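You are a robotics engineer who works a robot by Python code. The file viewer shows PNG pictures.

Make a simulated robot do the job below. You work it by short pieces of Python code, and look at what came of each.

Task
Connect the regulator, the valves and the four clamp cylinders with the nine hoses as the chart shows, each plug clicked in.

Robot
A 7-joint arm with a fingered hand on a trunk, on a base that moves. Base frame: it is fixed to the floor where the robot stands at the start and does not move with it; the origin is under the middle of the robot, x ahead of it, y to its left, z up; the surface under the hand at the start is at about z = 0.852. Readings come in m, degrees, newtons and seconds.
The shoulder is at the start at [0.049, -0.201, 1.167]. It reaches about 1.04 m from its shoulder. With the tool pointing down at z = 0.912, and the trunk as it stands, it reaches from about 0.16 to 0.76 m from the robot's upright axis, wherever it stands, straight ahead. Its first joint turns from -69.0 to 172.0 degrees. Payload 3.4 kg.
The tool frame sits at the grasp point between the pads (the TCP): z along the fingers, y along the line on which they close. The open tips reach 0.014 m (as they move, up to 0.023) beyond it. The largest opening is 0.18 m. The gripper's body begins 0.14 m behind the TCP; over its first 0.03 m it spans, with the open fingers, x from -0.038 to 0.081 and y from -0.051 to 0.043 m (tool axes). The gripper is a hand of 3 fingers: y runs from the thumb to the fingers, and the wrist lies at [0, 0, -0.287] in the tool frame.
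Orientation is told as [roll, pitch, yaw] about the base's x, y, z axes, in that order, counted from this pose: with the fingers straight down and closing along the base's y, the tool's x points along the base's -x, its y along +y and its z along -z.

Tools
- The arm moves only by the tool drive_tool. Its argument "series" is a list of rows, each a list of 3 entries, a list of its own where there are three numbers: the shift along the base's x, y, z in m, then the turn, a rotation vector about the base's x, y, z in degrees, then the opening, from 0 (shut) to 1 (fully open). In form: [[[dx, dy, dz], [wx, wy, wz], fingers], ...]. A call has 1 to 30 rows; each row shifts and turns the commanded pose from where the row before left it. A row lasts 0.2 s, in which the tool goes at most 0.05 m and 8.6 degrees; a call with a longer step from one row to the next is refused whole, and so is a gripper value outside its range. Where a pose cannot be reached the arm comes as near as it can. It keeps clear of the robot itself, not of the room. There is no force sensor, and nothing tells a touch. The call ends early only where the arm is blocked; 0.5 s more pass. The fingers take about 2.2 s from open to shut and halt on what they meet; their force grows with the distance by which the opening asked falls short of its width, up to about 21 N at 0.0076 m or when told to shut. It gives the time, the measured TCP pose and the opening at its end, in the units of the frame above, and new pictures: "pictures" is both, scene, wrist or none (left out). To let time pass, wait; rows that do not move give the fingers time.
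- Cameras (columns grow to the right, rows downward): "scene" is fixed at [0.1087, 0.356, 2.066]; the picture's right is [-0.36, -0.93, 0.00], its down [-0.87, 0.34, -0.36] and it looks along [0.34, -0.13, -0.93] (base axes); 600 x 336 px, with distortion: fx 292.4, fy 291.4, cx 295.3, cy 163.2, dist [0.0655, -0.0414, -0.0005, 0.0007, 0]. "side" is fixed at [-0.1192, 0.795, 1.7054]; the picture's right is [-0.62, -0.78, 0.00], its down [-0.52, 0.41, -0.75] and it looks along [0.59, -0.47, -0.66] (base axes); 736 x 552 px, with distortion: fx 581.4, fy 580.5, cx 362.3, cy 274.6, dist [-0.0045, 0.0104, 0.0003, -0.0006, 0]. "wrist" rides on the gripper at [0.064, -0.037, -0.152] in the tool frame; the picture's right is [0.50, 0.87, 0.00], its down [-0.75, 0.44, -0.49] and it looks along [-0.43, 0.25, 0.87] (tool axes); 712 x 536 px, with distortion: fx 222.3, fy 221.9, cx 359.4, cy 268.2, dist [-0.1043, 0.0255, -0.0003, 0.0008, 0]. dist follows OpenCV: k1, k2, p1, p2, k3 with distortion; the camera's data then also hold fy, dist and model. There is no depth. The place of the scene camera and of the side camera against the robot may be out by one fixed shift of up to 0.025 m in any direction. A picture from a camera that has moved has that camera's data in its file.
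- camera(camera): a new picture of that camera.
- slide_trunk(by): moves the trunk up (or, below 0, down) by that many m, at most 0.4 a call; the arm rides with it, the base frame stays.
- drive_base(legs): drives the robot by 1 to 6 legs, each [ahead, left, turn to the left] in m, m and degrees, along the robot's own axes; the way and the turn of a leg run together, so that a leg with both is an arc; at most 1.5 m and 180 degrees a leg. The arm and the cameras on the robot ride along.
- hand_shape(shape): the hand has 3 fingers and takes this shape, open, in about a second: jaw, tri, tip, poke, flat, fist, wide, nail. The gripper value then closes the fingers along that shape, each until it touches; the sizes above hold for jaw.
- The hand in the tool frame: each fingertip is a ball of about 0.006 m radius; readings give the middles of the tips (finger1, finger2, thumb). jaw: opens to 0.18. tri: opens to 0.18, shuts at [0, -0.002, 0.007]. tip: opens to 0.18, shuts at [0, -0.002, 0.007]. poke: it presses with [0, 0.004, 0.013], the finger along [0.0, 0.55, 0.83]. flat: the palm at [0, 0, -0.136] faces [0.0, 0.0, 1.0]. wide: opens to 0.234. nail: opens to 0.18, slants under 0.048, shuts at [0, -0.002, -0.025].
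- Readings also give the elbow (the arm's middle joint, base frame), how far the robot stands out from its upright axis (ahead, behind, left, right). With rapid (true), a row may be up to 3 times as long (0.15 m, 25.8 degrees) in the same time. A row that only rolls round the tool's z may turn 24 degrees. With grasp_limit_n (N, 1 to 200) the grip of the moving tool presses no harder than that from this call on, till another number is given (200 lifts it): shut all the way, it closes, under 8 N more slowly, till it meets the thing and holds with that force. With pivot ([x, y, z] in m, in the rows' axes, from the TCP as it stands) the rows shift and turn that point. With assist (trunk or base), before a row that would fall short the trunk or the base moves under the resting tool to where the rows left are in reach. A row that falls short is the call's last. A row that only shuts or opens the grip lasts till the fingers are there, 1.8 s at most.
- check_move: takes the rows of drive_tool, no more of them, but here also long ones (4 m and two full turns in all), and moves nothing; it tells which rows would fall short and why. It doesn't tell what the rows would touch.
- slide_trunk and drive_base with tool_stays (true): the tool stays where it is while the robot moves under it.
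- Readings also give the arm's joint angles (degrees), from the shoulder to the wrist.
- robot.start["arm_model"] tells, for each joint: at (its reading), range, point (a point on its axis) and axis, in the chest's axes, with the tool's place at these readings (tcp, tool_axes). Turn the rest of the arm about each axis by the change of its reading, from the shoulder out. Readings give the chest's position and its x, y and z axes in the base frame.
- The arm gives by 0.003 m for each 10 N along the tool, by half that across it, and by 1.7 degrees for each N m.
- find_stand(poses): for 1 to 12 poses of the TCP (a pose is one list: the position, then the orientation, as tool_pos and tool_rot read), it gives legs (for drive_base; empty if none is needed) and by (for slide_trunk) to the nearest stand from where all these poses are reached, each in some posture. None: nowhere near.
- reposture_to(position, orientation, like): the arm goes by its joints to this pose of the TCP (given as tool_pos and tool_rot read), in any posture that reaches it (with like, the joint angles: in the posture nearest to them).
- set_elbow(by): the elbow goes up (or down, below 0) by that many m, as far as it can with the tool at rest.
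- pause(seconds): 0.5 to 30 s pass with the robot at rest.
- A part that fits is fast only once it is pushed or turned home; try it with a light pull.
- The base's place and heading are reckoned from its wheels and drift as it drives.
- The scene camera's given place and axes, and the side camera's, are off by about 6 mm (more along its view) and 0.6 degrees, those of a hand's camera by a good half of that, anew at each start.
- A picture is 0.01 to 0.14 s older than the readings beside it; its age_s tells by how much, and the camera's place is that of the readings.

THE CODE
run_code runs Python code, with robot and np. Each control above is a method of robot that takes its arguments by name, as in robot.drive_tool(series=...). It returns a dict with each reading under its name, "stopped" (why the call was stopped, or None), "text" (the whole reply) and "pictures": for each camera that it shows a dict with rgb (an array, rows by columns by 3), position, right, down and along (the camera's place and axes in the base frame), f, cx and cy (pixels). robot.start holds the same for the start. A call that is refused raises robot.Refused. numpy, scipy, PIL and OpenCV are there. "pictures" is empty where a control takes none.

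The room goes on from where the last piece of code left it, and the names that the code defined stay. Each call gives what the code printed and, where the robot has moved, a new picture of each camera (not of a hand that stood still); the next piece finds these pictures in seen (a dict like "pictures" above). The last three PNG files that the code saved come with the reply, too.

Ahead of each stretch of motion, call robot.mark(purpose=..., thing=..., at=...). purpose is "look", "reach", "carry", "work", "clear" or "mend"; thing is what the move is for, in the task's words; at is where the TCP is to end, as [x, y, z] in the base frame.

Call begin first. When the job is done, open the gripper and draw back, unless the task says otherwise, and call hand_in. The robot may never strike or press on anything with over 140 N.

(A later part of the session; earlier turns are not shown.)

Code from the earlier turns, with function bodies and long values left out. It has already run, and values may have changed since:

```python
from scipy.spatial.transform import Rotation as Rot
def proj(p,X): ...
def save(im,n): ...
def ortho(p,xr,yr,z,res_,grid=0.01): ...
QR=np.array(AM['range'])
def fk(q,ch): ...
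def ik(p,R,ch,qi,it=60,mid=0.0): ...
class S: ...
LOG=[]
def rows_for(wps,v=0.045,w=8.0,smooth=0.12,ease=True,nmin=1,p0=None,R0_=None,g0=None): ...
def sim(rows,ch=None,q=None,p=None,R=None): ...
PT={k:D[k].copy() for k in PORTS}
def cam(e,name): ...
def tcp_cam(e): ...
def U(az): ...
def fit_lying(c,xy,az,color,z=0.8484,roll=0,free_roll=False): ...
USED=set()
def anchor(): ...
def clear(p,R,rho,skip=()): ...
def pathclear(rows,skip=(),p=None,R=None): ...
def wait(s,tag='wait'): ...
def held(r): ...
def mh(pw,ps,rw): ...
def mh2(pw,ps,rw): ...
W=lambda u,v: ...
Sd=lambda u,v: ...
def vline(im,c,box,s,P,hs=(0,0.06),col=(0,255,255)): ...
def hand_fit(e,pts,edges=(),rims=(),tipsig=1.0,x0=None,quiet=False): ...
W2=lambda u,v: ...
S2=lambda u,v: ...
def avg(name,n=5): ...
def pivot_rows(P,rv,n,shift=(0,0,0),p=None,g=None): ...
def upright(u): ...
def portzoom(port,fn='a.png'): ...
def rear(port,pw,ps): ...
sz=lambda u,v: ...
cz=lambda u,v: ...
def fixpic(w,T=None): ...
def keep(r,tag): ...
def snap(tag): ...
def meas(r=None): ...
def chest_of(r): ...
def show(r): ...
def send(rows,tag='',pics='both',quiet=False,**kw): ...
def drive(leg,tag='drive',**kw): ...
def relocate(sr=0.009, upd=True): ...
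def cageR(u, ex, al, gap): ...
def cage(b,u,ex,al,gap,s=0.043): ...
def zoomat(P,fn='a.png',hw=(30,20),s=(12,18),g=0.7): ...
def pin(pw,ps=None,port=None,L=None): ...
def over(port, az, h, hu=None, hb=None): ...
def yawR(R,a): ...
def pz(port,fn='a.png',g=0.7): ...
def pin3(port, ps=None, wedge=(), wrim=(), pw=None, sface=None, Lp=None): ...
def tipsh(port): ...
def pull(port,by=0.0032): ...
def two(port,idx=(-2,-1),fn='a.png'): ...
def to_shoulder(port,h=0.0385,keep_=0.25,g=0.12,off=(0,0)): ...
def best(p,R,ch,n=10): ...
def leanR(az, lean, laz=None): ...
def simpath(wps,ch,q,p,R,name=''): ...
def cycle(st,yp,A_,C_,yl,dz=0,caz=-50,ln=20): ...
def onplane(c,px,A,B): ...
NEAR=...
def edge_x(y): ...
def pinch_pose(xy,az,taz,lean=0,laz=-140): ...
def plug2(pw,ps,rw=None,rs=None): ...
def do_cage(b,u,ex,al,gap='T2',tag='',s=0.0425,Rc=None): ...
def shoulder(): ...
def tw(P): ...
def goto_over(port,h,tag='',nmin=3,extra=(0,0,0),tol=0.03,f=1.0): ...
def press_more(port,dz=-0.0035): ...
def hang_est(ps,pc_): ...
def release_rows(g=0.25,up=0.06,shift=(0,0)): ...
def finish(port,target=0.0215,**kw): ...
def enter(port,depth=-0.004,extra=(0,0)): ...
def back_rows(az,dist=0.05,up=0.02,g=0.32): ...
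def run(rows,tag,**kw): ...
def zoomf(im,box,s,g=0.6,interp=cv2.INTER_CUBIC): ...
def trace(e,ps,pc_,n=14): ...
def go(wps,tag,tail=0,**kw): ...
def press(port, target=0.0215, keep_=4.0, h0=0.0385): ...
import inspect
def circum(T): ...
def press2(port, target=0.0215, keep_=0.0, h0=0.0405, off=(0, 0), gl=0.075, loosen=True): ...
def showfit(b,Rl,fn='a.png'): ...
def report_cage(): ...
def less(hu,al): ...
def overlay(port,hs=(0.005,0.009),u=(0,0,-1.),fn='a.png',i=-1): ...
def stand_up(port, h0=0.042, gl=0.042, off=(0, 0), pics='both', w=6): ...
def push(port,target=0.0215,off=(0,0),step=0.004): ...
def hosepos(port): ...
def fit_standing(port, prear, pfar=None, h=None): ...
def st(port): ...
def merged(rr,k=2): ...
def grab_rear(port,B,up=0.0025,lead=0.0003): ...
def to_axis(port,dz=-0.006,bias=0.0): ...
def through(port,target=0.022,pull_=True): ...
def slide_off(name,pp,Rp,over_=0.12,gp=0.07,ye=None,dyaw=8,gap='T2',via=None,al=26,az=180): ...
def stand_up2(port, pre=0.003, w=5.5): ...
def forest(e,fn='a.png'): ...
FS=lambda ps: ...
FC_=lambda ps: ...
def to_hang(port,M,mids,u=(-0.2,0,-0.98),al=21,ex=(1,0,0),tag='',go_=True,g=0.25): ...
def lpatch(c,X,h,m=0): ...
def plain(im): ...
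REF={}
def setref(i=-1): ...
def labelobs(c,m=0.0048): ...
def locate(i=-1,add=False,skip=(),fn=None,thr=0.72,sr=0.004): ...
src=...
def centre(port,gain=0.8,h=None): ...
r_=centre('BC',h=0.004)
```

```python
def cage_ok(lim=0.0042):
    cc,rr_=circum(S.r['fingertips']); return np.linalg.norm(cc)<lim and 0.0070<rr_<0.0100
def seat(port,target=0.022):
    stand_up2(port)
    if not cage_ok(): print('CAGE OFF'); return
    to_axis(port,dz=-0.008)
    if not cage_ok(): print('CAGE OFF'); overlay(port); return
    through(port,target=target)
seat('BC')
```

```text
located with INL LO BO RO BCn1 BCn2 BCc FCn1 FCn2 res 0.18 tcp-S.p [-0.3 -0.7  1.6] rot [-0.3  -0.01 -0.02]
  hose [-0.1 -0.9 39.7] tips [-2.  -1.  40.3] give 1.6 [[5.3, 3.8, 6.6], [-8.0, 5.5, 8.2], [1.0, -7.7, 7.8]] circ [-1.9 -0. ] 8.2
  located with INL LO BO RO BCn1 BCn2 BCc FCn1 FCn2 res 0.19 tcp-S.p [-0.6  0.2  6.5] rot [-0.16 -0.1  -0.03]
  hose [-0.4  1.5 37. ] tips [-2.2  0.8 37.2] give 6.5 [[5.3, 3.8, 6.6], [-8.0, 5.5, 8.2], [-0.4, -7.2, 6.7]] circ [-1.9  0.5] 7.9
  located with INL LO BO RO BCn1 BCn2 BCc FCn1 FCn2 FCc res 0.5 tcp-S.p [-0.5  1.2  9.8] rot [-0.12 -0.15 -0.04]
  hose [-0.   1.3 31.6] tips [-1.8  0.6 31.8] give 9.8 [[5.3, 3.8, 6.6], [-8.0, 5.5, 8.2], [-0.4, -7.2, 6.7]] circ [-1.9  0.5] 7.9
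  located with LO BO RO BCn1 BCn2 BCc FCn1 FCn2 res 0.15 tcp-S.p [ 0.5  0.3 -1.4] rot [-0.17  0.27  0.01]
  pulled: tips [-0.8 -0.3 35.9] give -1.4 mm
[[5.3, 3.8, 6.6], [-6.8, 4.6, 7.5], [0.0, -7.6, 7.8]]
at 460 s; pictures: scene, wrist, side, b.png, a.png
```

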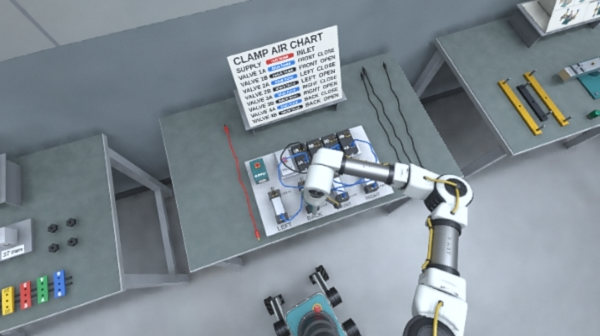

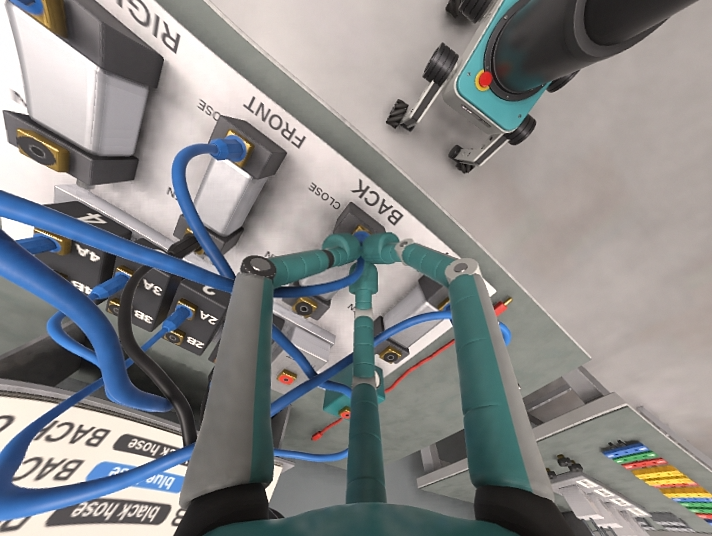

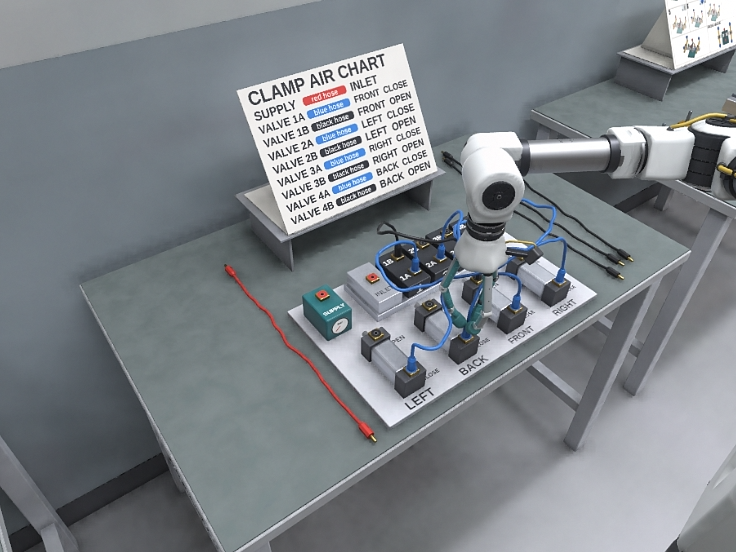

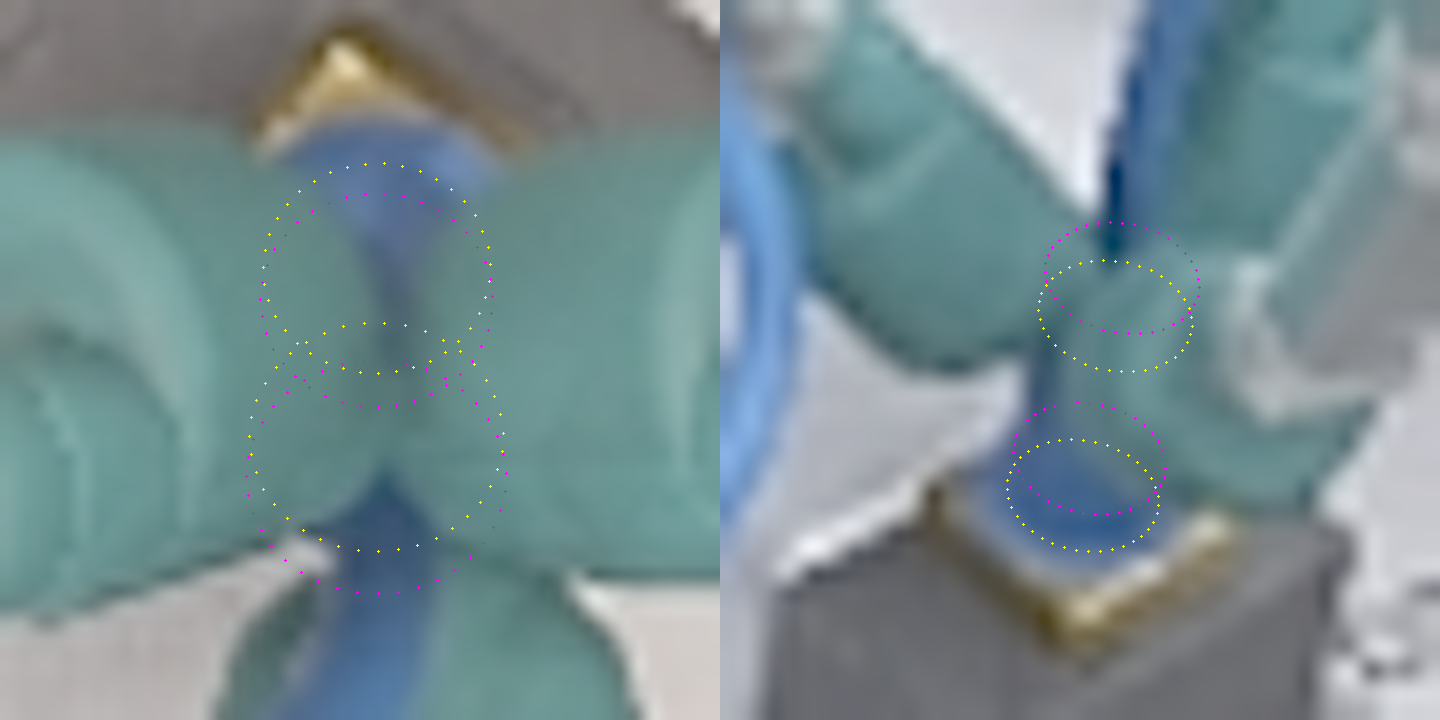

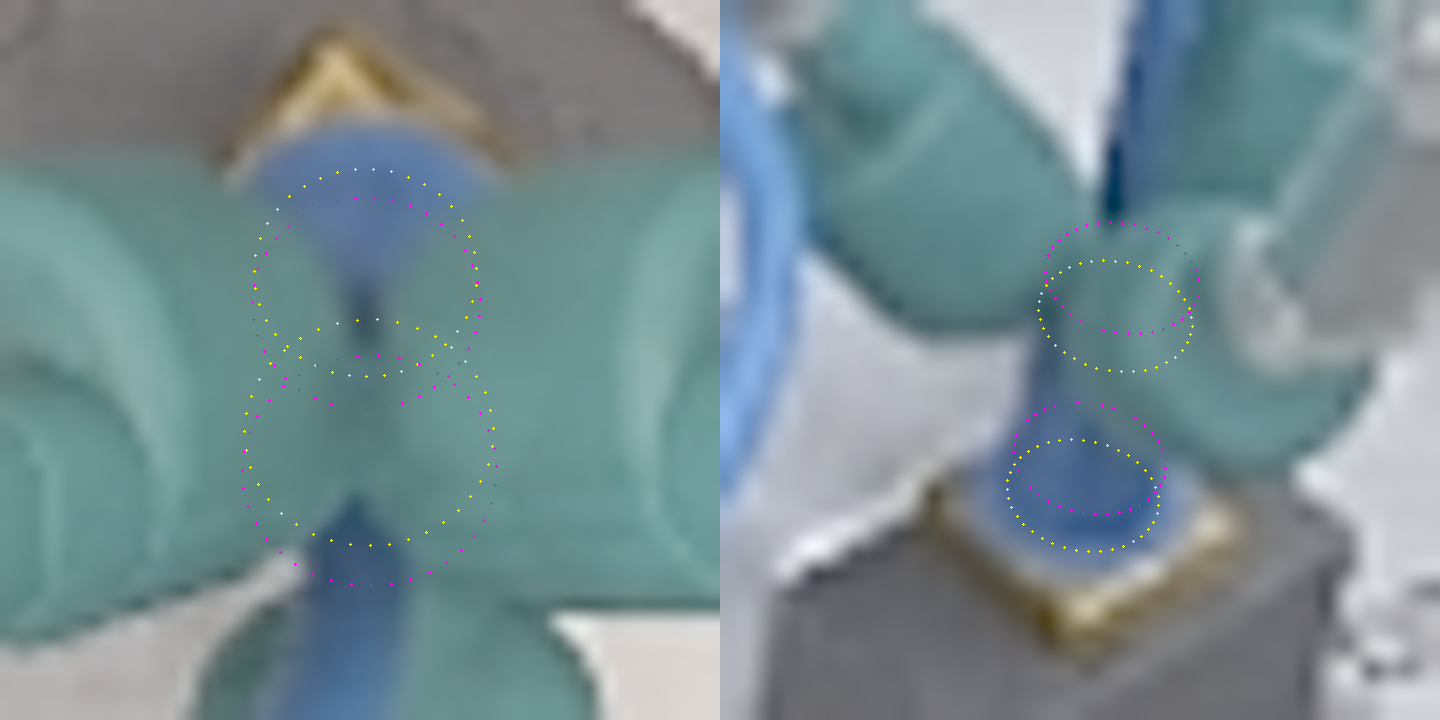

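```python
USED.add('BC'); anchor()
def reach_test(port,az,al):
    hu=less(np.array([0.866,0.5,1.]),al); hb=np.array([0,0,0.007])+0.047*hu; pI,RI=over(port,az,0.02,hu=hu,hb=hb)
    a0=np.degrees(np.arctan2(-S.R[1,1],-S.R[0,1])); Rm=yawR(S.R,(az-a0)/2); pm=(S.p+pI)/2+[0,0,0.05]
    rows=merged(rows_for([(pm,Rm),(pI,RI),(pI-[0,0,0.035],RI)]),2); o=robot.check_move(series=rows); q,_,_=sim(rows_for([(pm,Rm),(pI,RI)])); print(port,az,al,o['text'][:200].split('\n')[0])
for a in (('INL',80,18),('INL',70,22),('SUP',70,15),('SUP',-140,12),('SUP',200,12),('SUP',170,12)): reach_test(*a)
print(QR)
```

```text
sim n 22 q [ 82.  11. -84.   2. -85.  96. -83.] worst 0.0057 margin 0 elbow [0.27 0.16 1.3 ]
INL 80 18 would fall short: row 12 (row 12: joint 4 at its end (1 is at the shoulder); short by 0.016 m and 1.0 degrees; another posture of the arm reaches the last pose; with assist the robot looks for a place
sim n 21 q [ 81.  13. -82.   2. -81.  96. -76.] worst 0.0078 margin 0 elbow [0.27 0.15 1.29]
INL 70 22 would fall short: row 11 (row 11: joint 4 at its end (1 is at the shoulder); short by 0.016 m and 3.0 degrees; another posture of the arm reaches the last pose; with assist the robot looks for a place
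sim n 21 q [ 83.   3. -82.   2. -86.  91. -65.] worst 0.0092 margin 0 elbow [0.26 0.22 1.3 ]
SUP 70 15 would fall short: row 11 (row 11: joint 4 at its end (1 is at the shoulder); short by 0.019 m and 3.0 degrees; another posture of the arm reaches the last pose; with assist the robot looks for a place
sim n 9 q [  83.    3.  -78.   23. -115.   92.  167.] worst 0.0001 margin 3 elbow [0.26 0.22 1.3 ]
SUP -140 12 every row is in reach
sim n 37 q [  88.    3. -102.   22.  -90.   89. -172.] worst 0.0159 margin 0 elbow [0.26 0.22 1.32]
SUP 200 12 would fall short: row 19 (row 19: joint 7 at its end (1 is at the shoulder); short by 0.035 m and 6.0 degrees; another posture of the arm reaches the last pose; with assist the robot looks for a place
sim n 33 q [  85.   -5.  -74.    2. -114.   93. -156.] worst 0.0205 margin 0 elbow [0.25 0.27 1.32]
SUP 170 12 would fall short: row 16, 17 (row 16: joint 4 at its end (1 is at the shoulder); short by 0.016 m and 14.0 degrees; the last pose is in reach with the trunk moved by -0.1 m; with assist the robot look
[[ -66.  170.]
 [ -23.  147.]
 [-147.  147.]
 [   2.  144.]
 [-164.  164.]
 [-115.  115.]
 [-172.  172.]]
at 460 s; pictures: scene, wrist, side
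```

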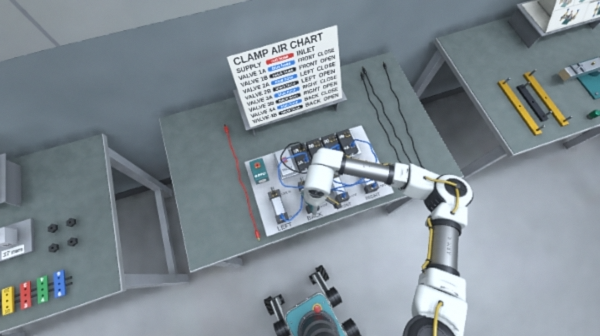

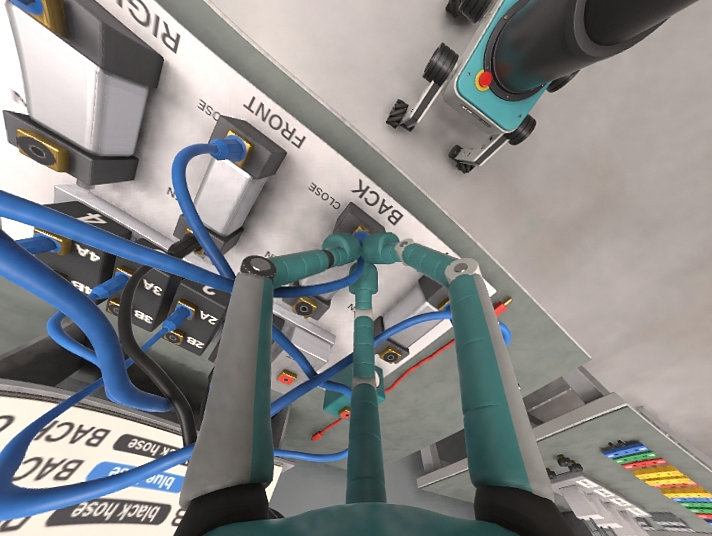

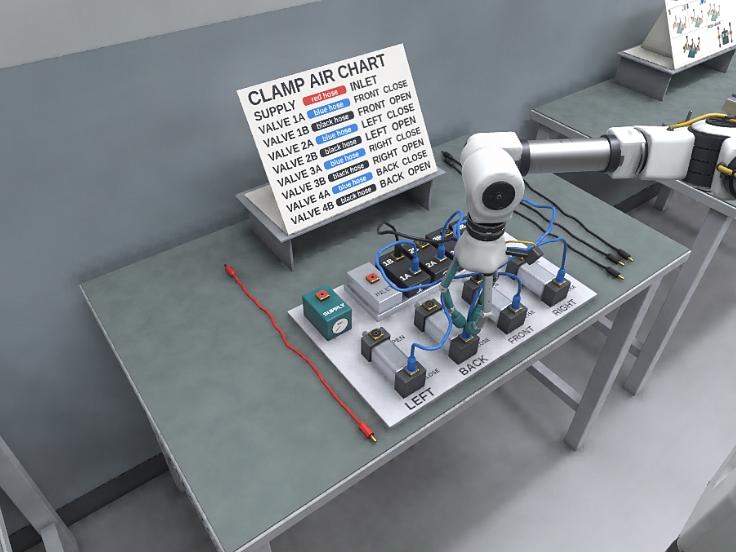

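```python
print(S.r['robot x, y, heading'],S.r['stands out'],S.r['trunk travel left (down, up)'])
ch0=chest_of(S.r); print(ch0)
```

```text
[-0.1625, 0.3553, 7.6] [0.567, 0.281, 0.258, 0.581] [-0.452, 0.09]
(array([-0.1577,  0.3519,  1.3442]), array([[ 0.9911, -0.133 ,  0.0084],
       [ 0.133 ,  0.9911, -0.004 ],
       [-0.0078,  0.0051,  1.    ]]))
at 460 s; pictures: none, as the robot has not moved
```

```python
def chest_at(x,y,hd):
    b0=np.array(S.r['robot x, y, heading']); Rz=Rot.from_euler('z',hd-b0[2],degrees=True).as_matrix(); return np.array([x,y,0])+Rz@(ch0[0]-[b0[0],b0[1],0]),Rz@ch0[1]
def ov(port,az,al,h=0.02):
    hu=less(np.array([0.866,0.5,1.]),al); return over(port,az,h,hu=hu,hb=np.array([0,0,0.007])+0.047*hu)
def hangp(P):
    u=np.array([-0.12,0,-0.99]); return cage(np.array(P),u,[1,0,0],21,'T2')
def droopp(y): return cage(np.array([edge_x(y)-0.086,y,0.765]),np.array([-0.64,0,-0.77]),[1,0,0],25,'T2')
def tour(ch,verbose=True):
    sh=fk(np.array(S.r['joint angles']),ch)[2][1]; twd=lambda P:np.degrees(np.arctan2(sh[1]-P[1],sh[0]-P[0]))
    top=lambda y:((0.14,y,1.335),leanR(0,15,twd((0.14,y))))
    L=lambda P,az:(P,leanR(az,0))
    seqs=[('k4 pick',[L((0.2,-0.1,1.05),-82),L((0.317,-0.304,0.853),-85),droopp(-0.3)]),('top',[top(-0.3)]),('RO',[L((0.15,-0.24,1.1),100),L((0.27,-0.16,1.02),120),ov('RO',122,18)]),
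      ('hang',[L((0.25,-0.16,1.03),50),L((0.14,-0.15,0.9),-20),hangp((0.21,-0.13,0.53))]),('3B',[L((0.18,-0.17,1.0),-30),L((0.35,-0.17,1.15),40),L((0.57,-0.02,1.17),130),ov('3B',140,13)]),
      ('k3',[L((0.55,-0.1,1.15),90),L((0.42,-0.25,1.0),-20),L((0.32,-0.275,0.853),-85),droopp(-0.275),top(-0.275)]),('4B',[L((0.15,-0.24,1.1),100),L((0.27,-0.18,1.02),120),ov('4B',125,20)]),
      ('hang',[L((0.3,-0.18,1.03),50),L((0.14,-0.18,0.9),-20),hangp((0.19,-0.17,0.70))]),('BO',[L((0.22,-0.16,1.05),-60),L((0.36,0,1.2),-70),L((0.44,0.19,1.2),-95),ov('BO',-100,13)]),
      ('k2',[L((0.43,0.2,1.2),-95),L((0.33,-0.15,1.18),-85),L((0.295,-0.232,0.853),-85),droopp(-0.232),top(-0.232)]),
      ('front',[((0.19,-0.05,1.3),leanR(20,5,twd((0.19,-0.05)))),((0.2,0.15,1.27),leanR(40,3,180)),L((0.17,0.35,1.2),60),L((0.16,0.45,1.06),75)]),('LO',[L((0.3,0.45,1.02),75),ov('LO',75,18)]),
      ('hang',[L((0.3,0.45,1.03),30),L((0.15,0.45,0.9),-30),hangp((0.21,0.44,0.56))]),('2B',[L((0.19,0.44,1.0),-40),L((0.35,0.35,1.2),10),L((0.57,0.1,1.2),55),ov('2B',60,13)]),
      ('red',[L((0.55,0.15,1.2),40),L((0.42,0.45,1.1),-40),L((0.317,0.451,0.853),-82),droopp(0.46),top(0.48)]),('INL',[L((0.15,0.47,1.08),70),L((0.4,0.45,1.02),75),ov('INL',75,20)]),
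      ('hang',[L((0.4,0.45,1.05),30),L((0.15,0.46,0.93),-30),hangp((0.19,0.45,0.7))]),('SUP',[L((0.22,0.47,1.05),-70),L((0.5,0.45,1.1),-100),ov('SUP',-130,13)])]
    q=np.array(S.r['joint angles']); p,R,_,_=fk(q,ch); p0=np.array([0.25,0.0,1.0]); R_=leanR(-82,0); q,_=ik(p0,R_,ch,q); p=p0; R=R_; out=[]
    for n,w in seqs:
        rows=rows_for(w,p0=p,R0_=R,smooth=0.08); worst=0; q4=[999,0]
        for d,wv,g in rows:
            p=p+d; R=Rot.from_rotvec(np.radians(wv)).as_matrix()@R; q,e=ik(p,R,ch,q,it=8,mid=0.05); worst=max(worst,e); q4=[min(q4[0],q[3]),max(q4[1],q[3])]
        if verbose: print('  %-8s'%n,'err %.4f'%worst,'q4 %d-%d'%tuple(q4),q.round(0).astype(int).tolist())
for st_ in ((-0.085,0.33,7.6),(-0.10,0.33,10)):
    print(st_); tour(chest_at(*st_))
```

```text
(-0.085, 0.33, 7.6)
  k4 pick  err 0.0000 q4 73-128 [51, 95, -100, 76, -76, 57, 44]
  top      err 0.0000 q4 79-107 [61, 137, -44, 100, -75, 99, -19]
  RO       err 0.0001 q4 74-111 [74, 66, -82, 75, -91, 100, -108]
  hang     err 0.0000 q4 76-119 [32, 70, -101, 82, -150, 15, 131]
  3B       err 0.0001 q4 44-118 [82, 42, -85, 45, -97, 98, -130]
  k3       err 0.0000 q4 46-111 [65, 134, -41, 104, -77, 105, -14]
  4B       err 0.0001 q4 14-110 [83, 33, -87, 14, -97, 103, -138]
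  hang     err 0.0001 q4 26-115 [69, 100, -127, 103, -117, 20, 89]
  BO       err 0.0002 q4 96-117 [84, 48, -93, 107, -109, 88, 167]
  k2       err 0.0001 q4 87-117 [66, 135, -39, 110, -74, 105, -8]
  front    err 0.1033 q4 111-135 [-66, 147, 69, 132, -78, 59, 25]
  LO       err 0.1007 q4 92-129 [-66, 147, 37, 92, -43, 49, -41]
  hang     err 0.3494 q4 94-134 [-66, 147, 33, 132, -120, 36, 172]
  2B       err 0.3326 q4 61-141 [-66, 147, 12, 63, -18, 59, -66]
  red      err 0.2036 q4 63-129 [-22, 147, 68, 118, -43, 55, 96]
  INL      err 0.1709 q4 74-131 [-66, 147, 28, 74, -28, 57, -64]
  hang     err 0.2590 q4 76-135 [-66, 147, 41, 135, -115, 41, 172]
  SUP      err 0.2446 q4 85-135 [-66, 147, 47, 85, -69, 56, 172]
(-0.1, 0.33, 10)
  k4 pick  err 0.0000 q4 72-127 [52, 96, -103, 75, -74, 56, 43]
  top      err 0.0001 q4 78-106 [61, 139, -45, 99, -75, 99, -19]
  RO       err 0.0001 q4 72-110 [75, 68, -83, 73, -90, 100, -109]
  hang     err 0.0000 q4 75-118 [31, 71, -101, 81, -150, 14, 134]
  3B       err 0.0001 q4 41-117 [81, 43, -83, 42, -98, 98, -132]
  k3       err 0.0000 q4 43-110 [64, 137, -43, 103, -76, 103, -15]
  4B       err 0.0008 q4 2-110 [83, 30, -87, 2, -98, 102, -145]
  hang     err 0.0001 q4 21-114 [69, 101, -128, 102, -115, 19, 89]
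  BO       err 0.0002 q4 95-115 [83, 51, -91, 106, -109, 89, 166]
  k2       err 0.0001 q4 85-116 [67, 135, -40, 109, -75, 106, -7]
  front    err 0.0916 q4 110-134 [-66, 147, 68, 130, -78, 60, 26]
  LO       err 0.0889 q4 89-127 [-66, 147, 35, 89, -41, 50, -43]
  hang     err 0.3410 q4 91-133 [-66, 147, 32, 130, -119, 35, 172]
  2B       err 0.3239 q4 59-137 [-66, 147, 8, 61, -13, 60, -69]
  red      err 0.1930 q4 62-127 [-23, 147, 68, 118, -44, 58, 95]
  INL      err 0.1389 q4 71-129 [-66, 147, 25, 72, -25, 58, -66]
  hang     err 0.2453 q4 73-130 [-66, 147, 36, 131, -116, 34, 172]
  SUP      err 0.2308 q4 82-130 [-66, 147, 46, 83, -68, 56, 172]
at 460 s; pictures: none, as the robot has not moved
```

```python
NEAR.update(k2=([0.270,-0.232],180),k3=([0.297,-0.275],180),k4=([0.292,-0.304],180))
i=[i for i,x in enumerate(LOG) if x['tag']=='over arches b4'][0]; c=cam(LOG[i],'wrist')
save(ortho(c,(0.22,0.42),(-0.36,-0.16),0.847,0.0003,grid=0.02),'a.png')
for k in ('k2','k3','k4'):
    b,Rl,azl=fit_lying(c,np.array(NEAR[k][0]),180,'k',z=0.8476); print(k,b,azl)
```

```text
k2 [ 0.2692 -0.2296  0.8476] 178.0203109540213
k3 [ 0.2954 -0.2714  0.8476] 177.119577769172
k4 [ 0.2904 -0.3017  0.8476] 182.28391565393923
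at 460 s; pictures: a.png
```

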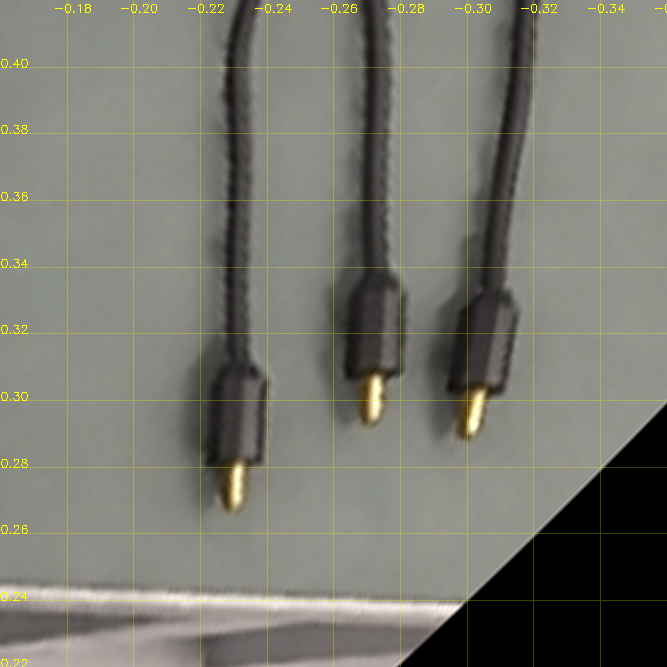

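```python
xy=np.array([0.2695,-0.2305]); az=178
pp,Rp=pinch_pose(xy,az,-88)
rows,p1,w1=back_rows(172,0.065,up=0.025,g=0.3)
R0=S.R.copy()
wps=[w1,((0.19,0.17,1.0),R0,0.22),((0.19,-0.08,0.98),Rp,0.17),(pp+[-0.015,0.01,0.06],Rp,0.16),(pp+[0,0,0.035],Rp,0.16,0.02)]
rr=rows+rows_for(wps,p0=p1,g0=0.3,smooth=0.1)
pathclear(rr); sim(rr); o=robot.check_move(series=merged(rr)+[[[0,0,-0.035],[0,0,0],0.1]]); print(len(rr),o['text'][:400])
if 'every row' in o['text']:
    robot.mark(purpose='clear',thing='blue plug in BACK CLOSE',at=[float(v) for v in w1[0]])
    send(rr[:6],'',pics=None,quiet=True)
    robot.mark(purpose='reach',thing='near plug of a black hose',at=pp.tolist())
    send(rr[6:],'above k2'); REF.clear(); locate(); e=LOG[-1]
    b,Rl,azl=fit_lying(e['cam'],xy,az,'k',z=0.8476); print(b,azl); showfit(b,Rl); forest(e,'b.png')
```

```text
least clearance 28.2 mm ('pBC', 24) row 0 of 20
sim n 20 q [ 59.  89. -85.  75. -83.  65.  80.] worst 0.0001 margin 14 elbow [-0.03 -0.22  1.32]
20 every row is in reach
fingertips at the last pose, as now bent (base frame): [[0.289, -0.226, 0.849], [0.301, -0.223, 0.848], [0.294, -0.236, 0.848]]
t 465.1 stop None pos [ 0.2923 -0.2279  0.8914] err [-1.6  0.5  2.8] rot [-0.1  0.1  6. ] w 0.0283 q [57, 90, -82, 77, -84, 65, 81] tips [[18.5, 10.9, 7.6], [-18.0, 9.8, 6.6], [0.0, -20.8, 6.8]]
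  located: TOO FEW marks ['RO']
[ 0.2692 -0.2318  0.8476] 177.60195654402844
at 465 s; pictures: scene, wrist, side, a.png, b.png
```

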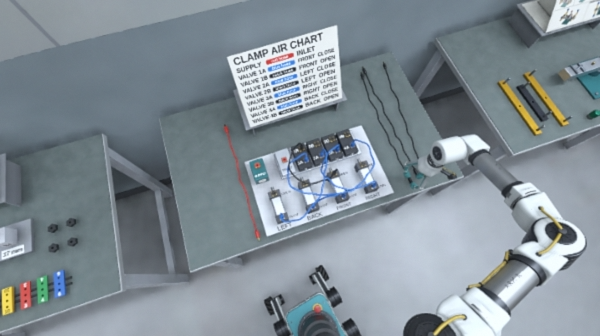

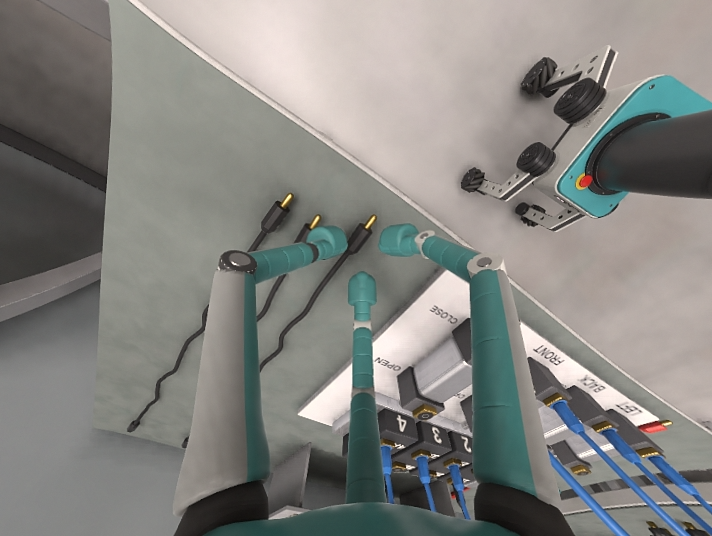

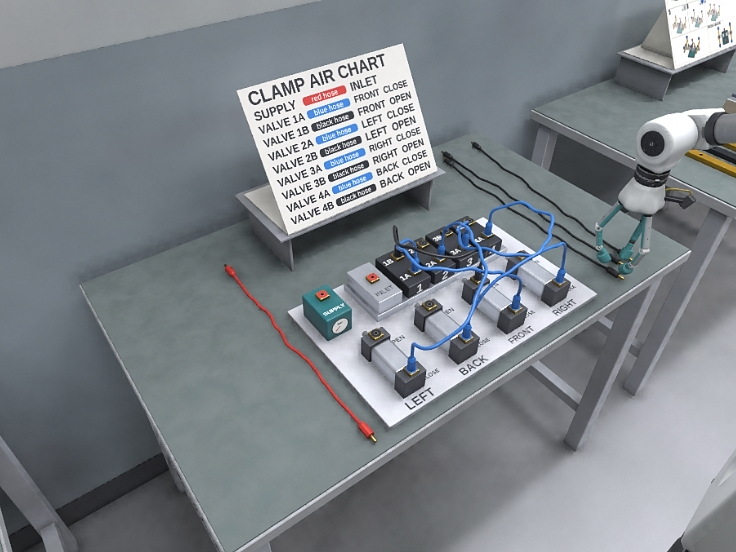

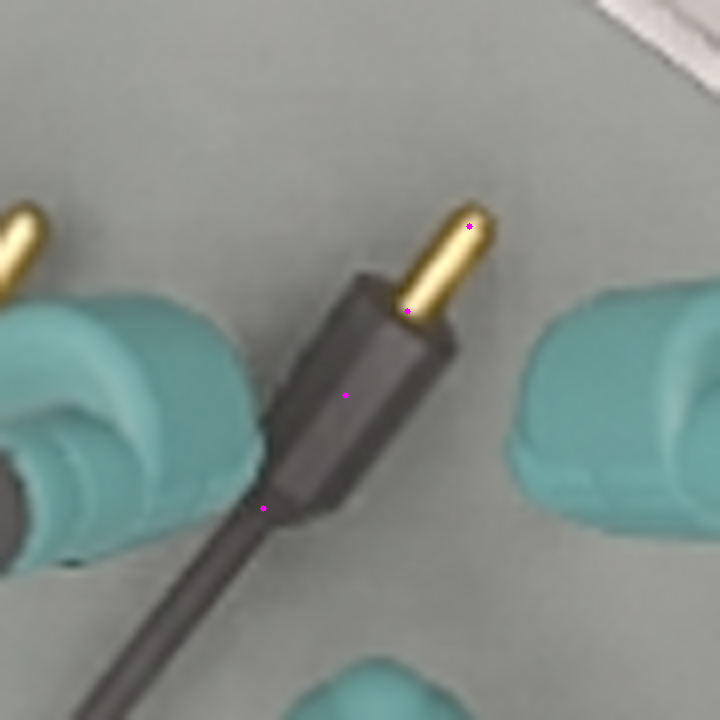

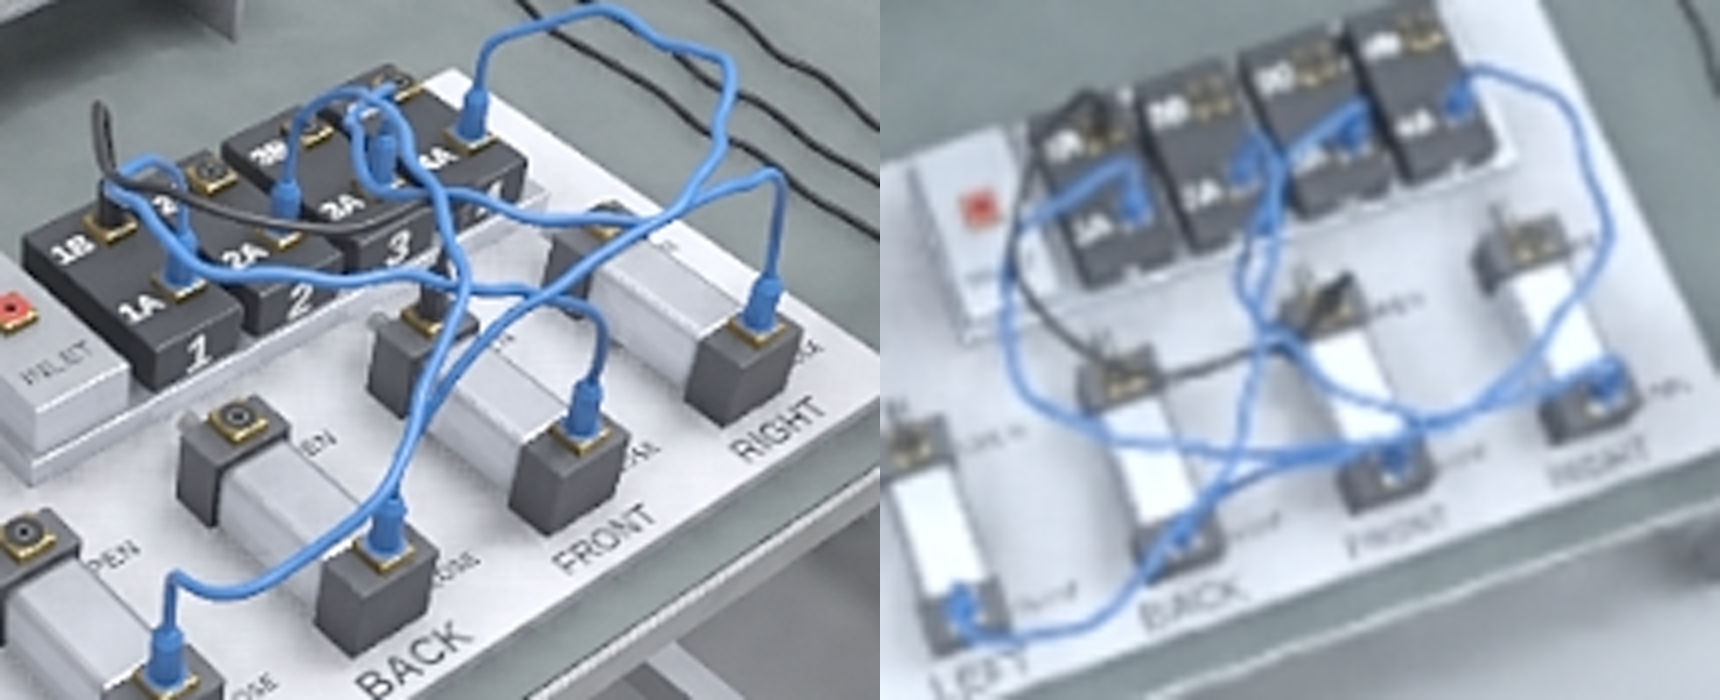

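```python
anchor(); pp,Rp=pinch_pose(b[:2],azl,-88)
robot.mark(purpose='reach',thing='near plug of a black hose',at=pp.tolist())
def slide_off(name,pp,Rp,over_=0.12,gp=0.07,ye=None,dyaw=8,gap='T2',via=None,al=25,az=180,g0=0.16):
    ye=pp[1] if ye is None else ye
    rows=rows_for([(pp+[0,0,0.001],Rp,g0,0.014)],nmin=3)+[[[0,0,0],[0,0,0],0.12],[[0,0,0],[0,0,0],gp]]
    send(rows,'pinch '+name,pics=None)
    end=np.array([edge_x(ye)-over_+0.0245,ye,pp[2]+0.003])
    robot.mark(purpose='carry',thing='slide hose end over the table edge',at=end.tolist())
    wps=[(pp+[-0.010,0.012*(ye-pp[1])/0.2,0.005],Rp,gp,0.012)]+([(np.r_[via,pp[2]+0.005],yawR(Rp,dyaw),gp,0.035)] if via is not None else [])+[(end,yawR(Rp,dyaw),gp,0.035)]
    send(rows_for(wps),'dragged '+name,pics='wrist',quiet=True)
    pit=np.radians(44+(over_-0.11)*600); u=np.cos(pit)*U(az)-[0,0,np.sin(pit)]; b=np.array([edge_x(ye)-0.086,ye-0.003,0.777-(over_-0.11)*1.2]); pc,Rc=cage(b,u,-U(az),al,gap)
    robot.mark(purpose='reach',thing='plug at its shoulder',at=pc.tolist())
    rows=[[[0,0,0],[0,0,0],0.2]]+rows_for([(pc+[-0.008,0,0.03],Rc,0.2)],v=0.012,g0=0.2)+[[[0,0,0],[0,0,0],0.2]]*3
    pathclear(rows)
    send(rows,'drooped '+name); e=LOG[-1]; e['cam']=cam(e,'wrist'); e['tcp']=tcp_cam(e); S.C0=b-0.025*u; zoomat(S.C0,hw=(45,30),s=(8,12))
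slide_off('k2',pp,Rp,over_=0.12,dyaw=10)
```

```text
t 467.5 stop None pos [ 0.2943 -0.2292  0.8526] err [ 0.8  0.7 -2. ] rot [-0.1  0.1  6. ] w 0.0184 q [54, 87, -84, 73, -83, 60, 80] tips [[5.4, 3.7, 4.2], [-5.6, 4.5, 4.1], [0.1, -11.8, 5.0]]
  least clearance 30.2 mm ('table', 56) row 5 of 9
t 472.0 stop None pos [ 0.1751 -0.2323  0.8337] err [ 0.4  0.6 -1. ] rot [1.6 0.4 5.8] w 0.0361 q [50, 90, -87, 78, -83, 68, 53] tips [[19.6, 11.7, 6.5], [-21.2, 11.8, 6.5], [0.3, -23.6, 7.4]]
at 472 s; pictures: scene, wrist, side, a.png
```

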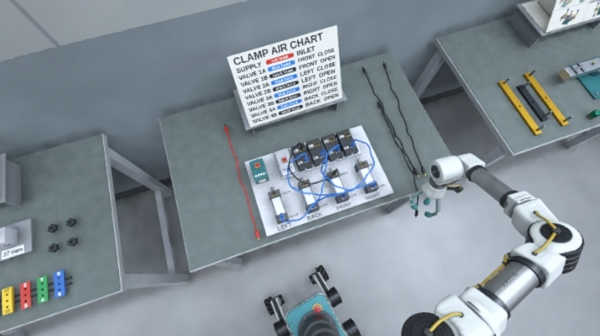

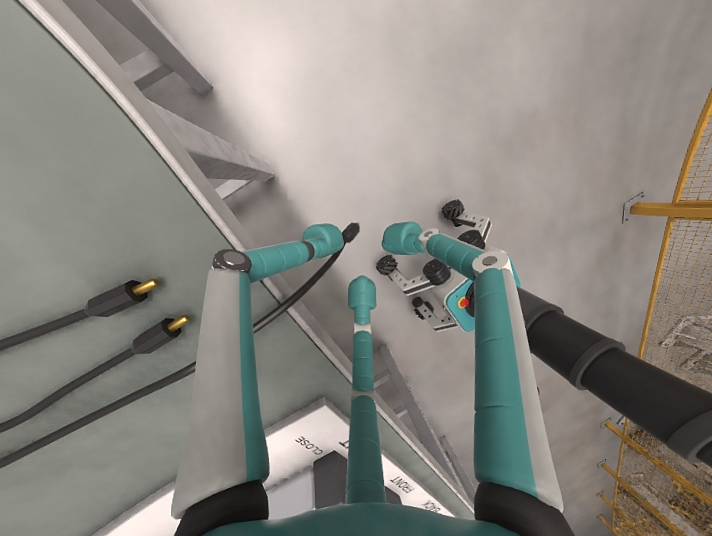

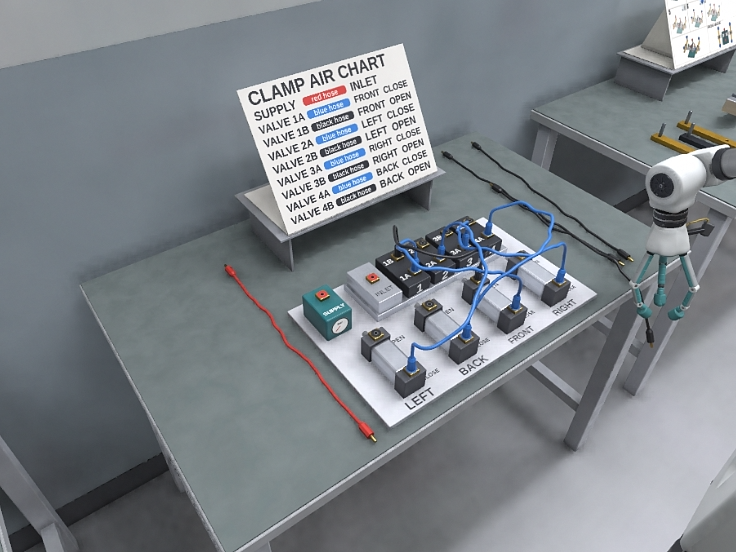

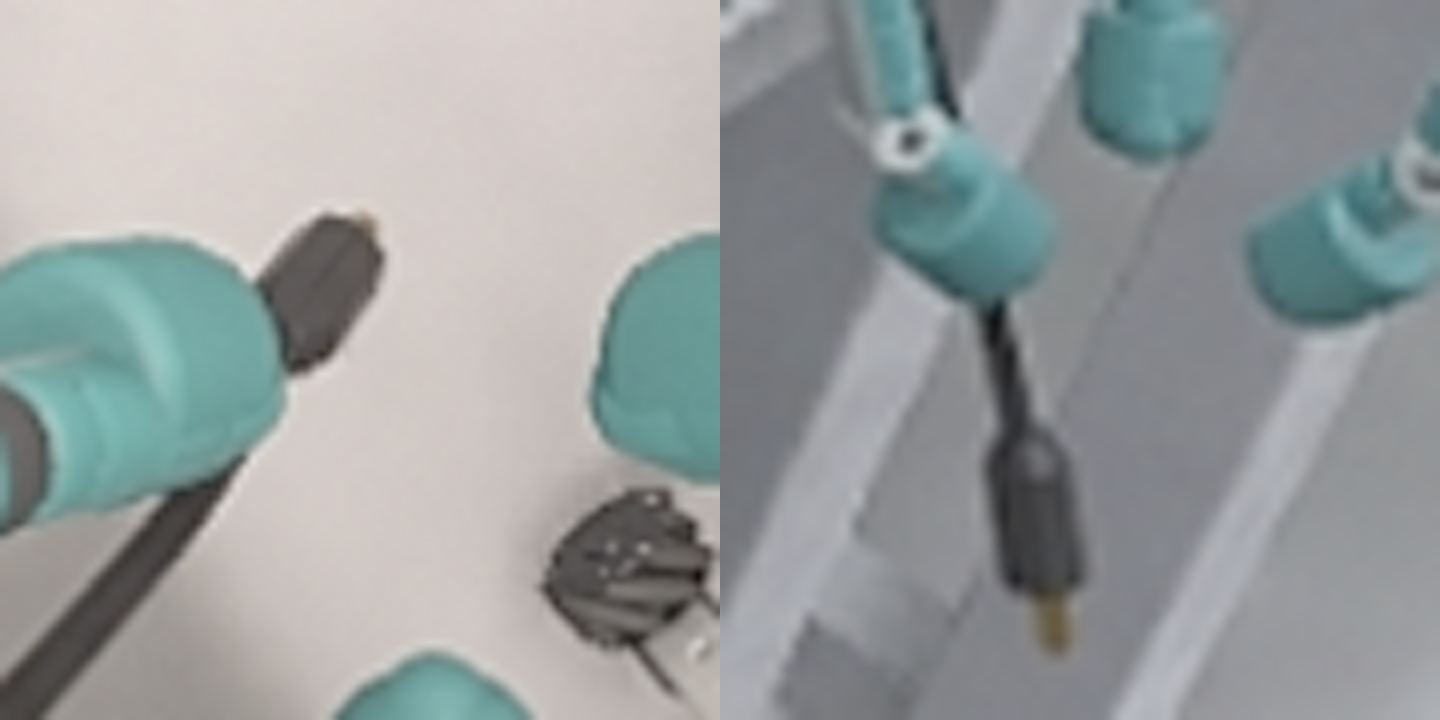

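```python
def again(C=None):
    e=snap('again'); e['cam']=cam(e,'wrist'); e['tcp']=tcp_cam(e); zoomat(S.C0 if C is None else C,hw=(45,30),s=(8,12))
def tipmarks():
    e=LOG[-1]; p,R=e['tcp']; cs=cam(e,'side'); print('  tips in side zoom',[((proj(cs,p+R@t)[0]+.5-S.bx[1][:2])*S.bx[1][2]+[720,0]).round(0).tolist() for t in np.array(e['r']['fingertips'])],'r %.0f'%(0.006*cs['f']/((p-cs['position'])@cs['along'])*S.bx[1][2]))
again(); tipmarks()
```

```text
tips in side zoom [[1273.0, 243.0], [1013.0, 222.0], [1146.0, 127.0]] r 34
at 474 s; pictures: a.png
```

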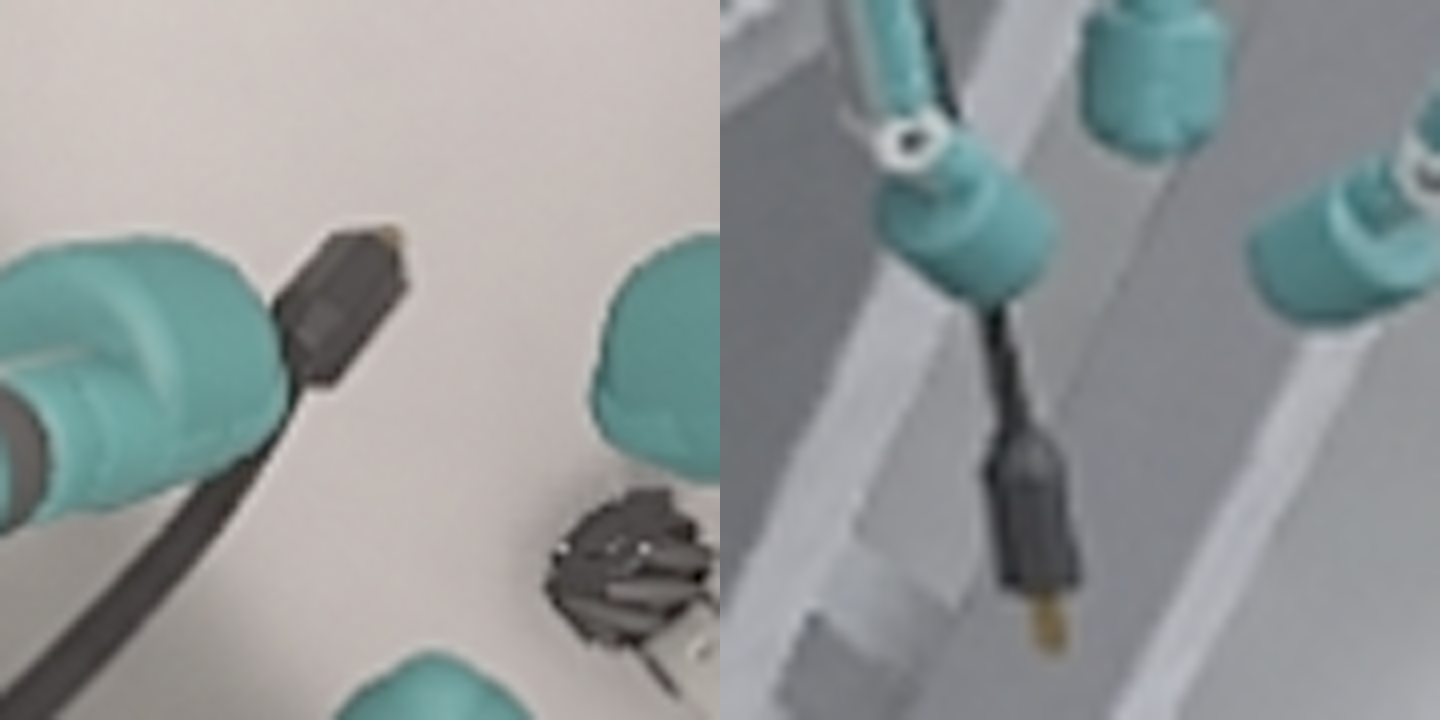

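```python
again()
```

```text
at 474 s; pictures: a.png
```

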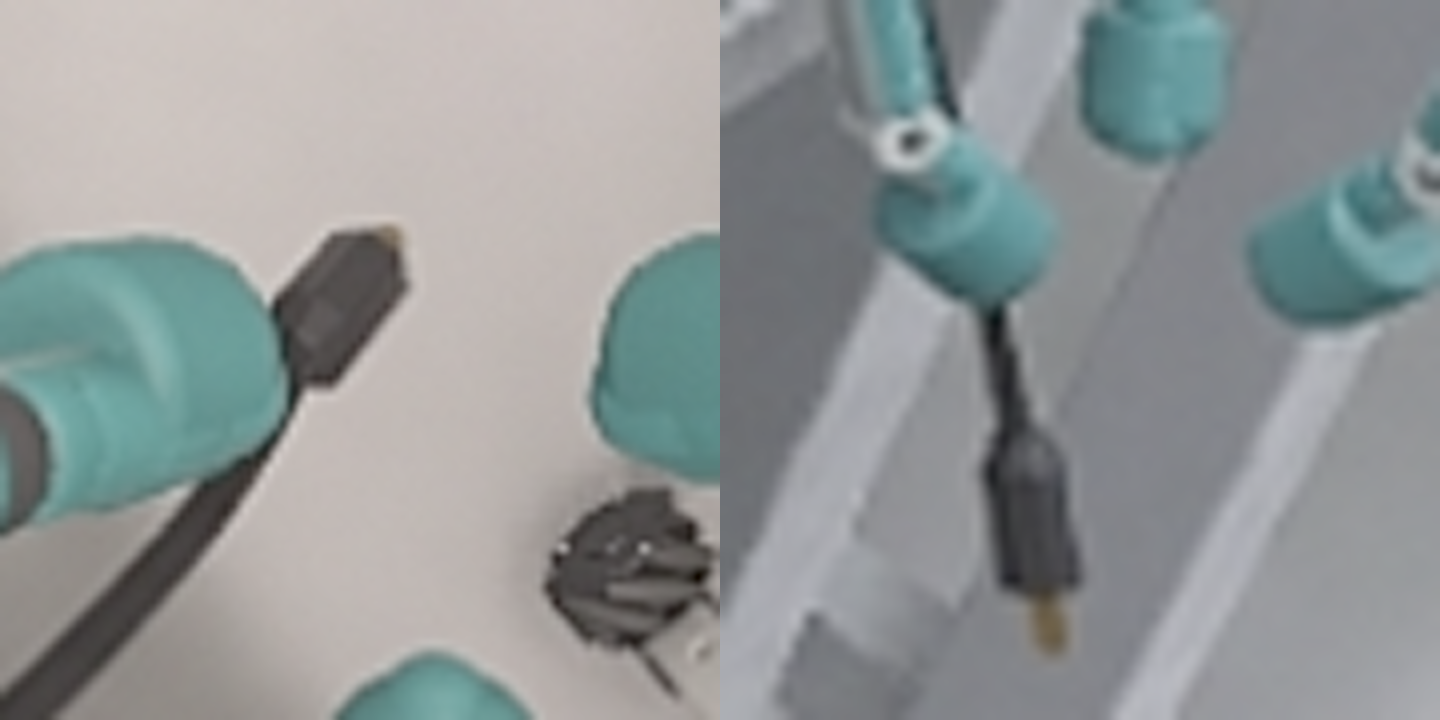

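```python
S.az0,S.pit0=180,60
bh,uh=plug2((387,241),(1052-7,640-3),rw=(302,358),rs=(1020-7,435-3))
def options(bh,uh,s=0.044):
    e=LOG[-1]; p,R=e['tcp']; print(R.T@(bh-p),R.T@uh, np.degrees(np.arccos(R[:,2]@uh))); azp=np.degrees(np.arctan2(uh[1],uh[0]))
    for al in (20,24,28):
        print(al,[(ex,round(clear(*cage(bh,uh,U(ex),al,'T2',s=s),0.018)[0]*1e3),round(np.degrees(Rot.from_matrix(cage(bh,uh,U(ex),al,'T2',s=s)[1]@S.R.T).magnitude()))) for ex in (10,0,-10,-20)])
options(bh,uh)
```

```text
ball [ 0.1547 -0.2294  0.7282] az 173 pitch 60 res [-0.3, 0.3, 0.6, 0.5, -0.2, 0.4, 0.7, 0.1, -0.1, -0.0]
[-0.0079 -0.0025  0.1079] [0.1866 0.1813 0.9656] 15.08187114937831
20 [(10, 4, 15), (0, 13, 7), (-10, 8, 11), (-20, 0, 22)]
24 [(10, 9, 17), (0, 18, 10), (-10, 13, 13), (-20, 5, 23)]
28 [(10, 15, 19), (0, 23, 14), (-10, 19, 16), (-20, 10, 25)]
at 474 s; pictures: none, as the robot has not moved
```

```python
do_cage(bh,uh,U(-2),23,tag='k2',s=0.044); report_cage(); pz(None)
```

```text
least clearance 18.3 mm ('table', 64) row 4 of 8
t 476.9 stop None pos [ 0.1764 -0.2323  0.7731] err [-1.   0.4 -0.1] rot [ 0.6 -0.1  5.8] w 0.0002 q [43, 89, -92, 75, -72, 50, 47] tips [[4.8, 2.9, 6.8], [-8.2, 5.6, 8.8], [0.1, -6.9, 8.8]]
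  rho [6.4 8.7 7.5]
  tips [[4.8, 2.9, 6.8], [-8.2, 5.6, 8.8], [0.1, -6.9, 8.8]] circ [-2.5  0.4] 7.7
  predicted ball px [421 269]  predicted ball px [1108  490]
at 477 s; pictures: scene, wrist, side, a.png
```

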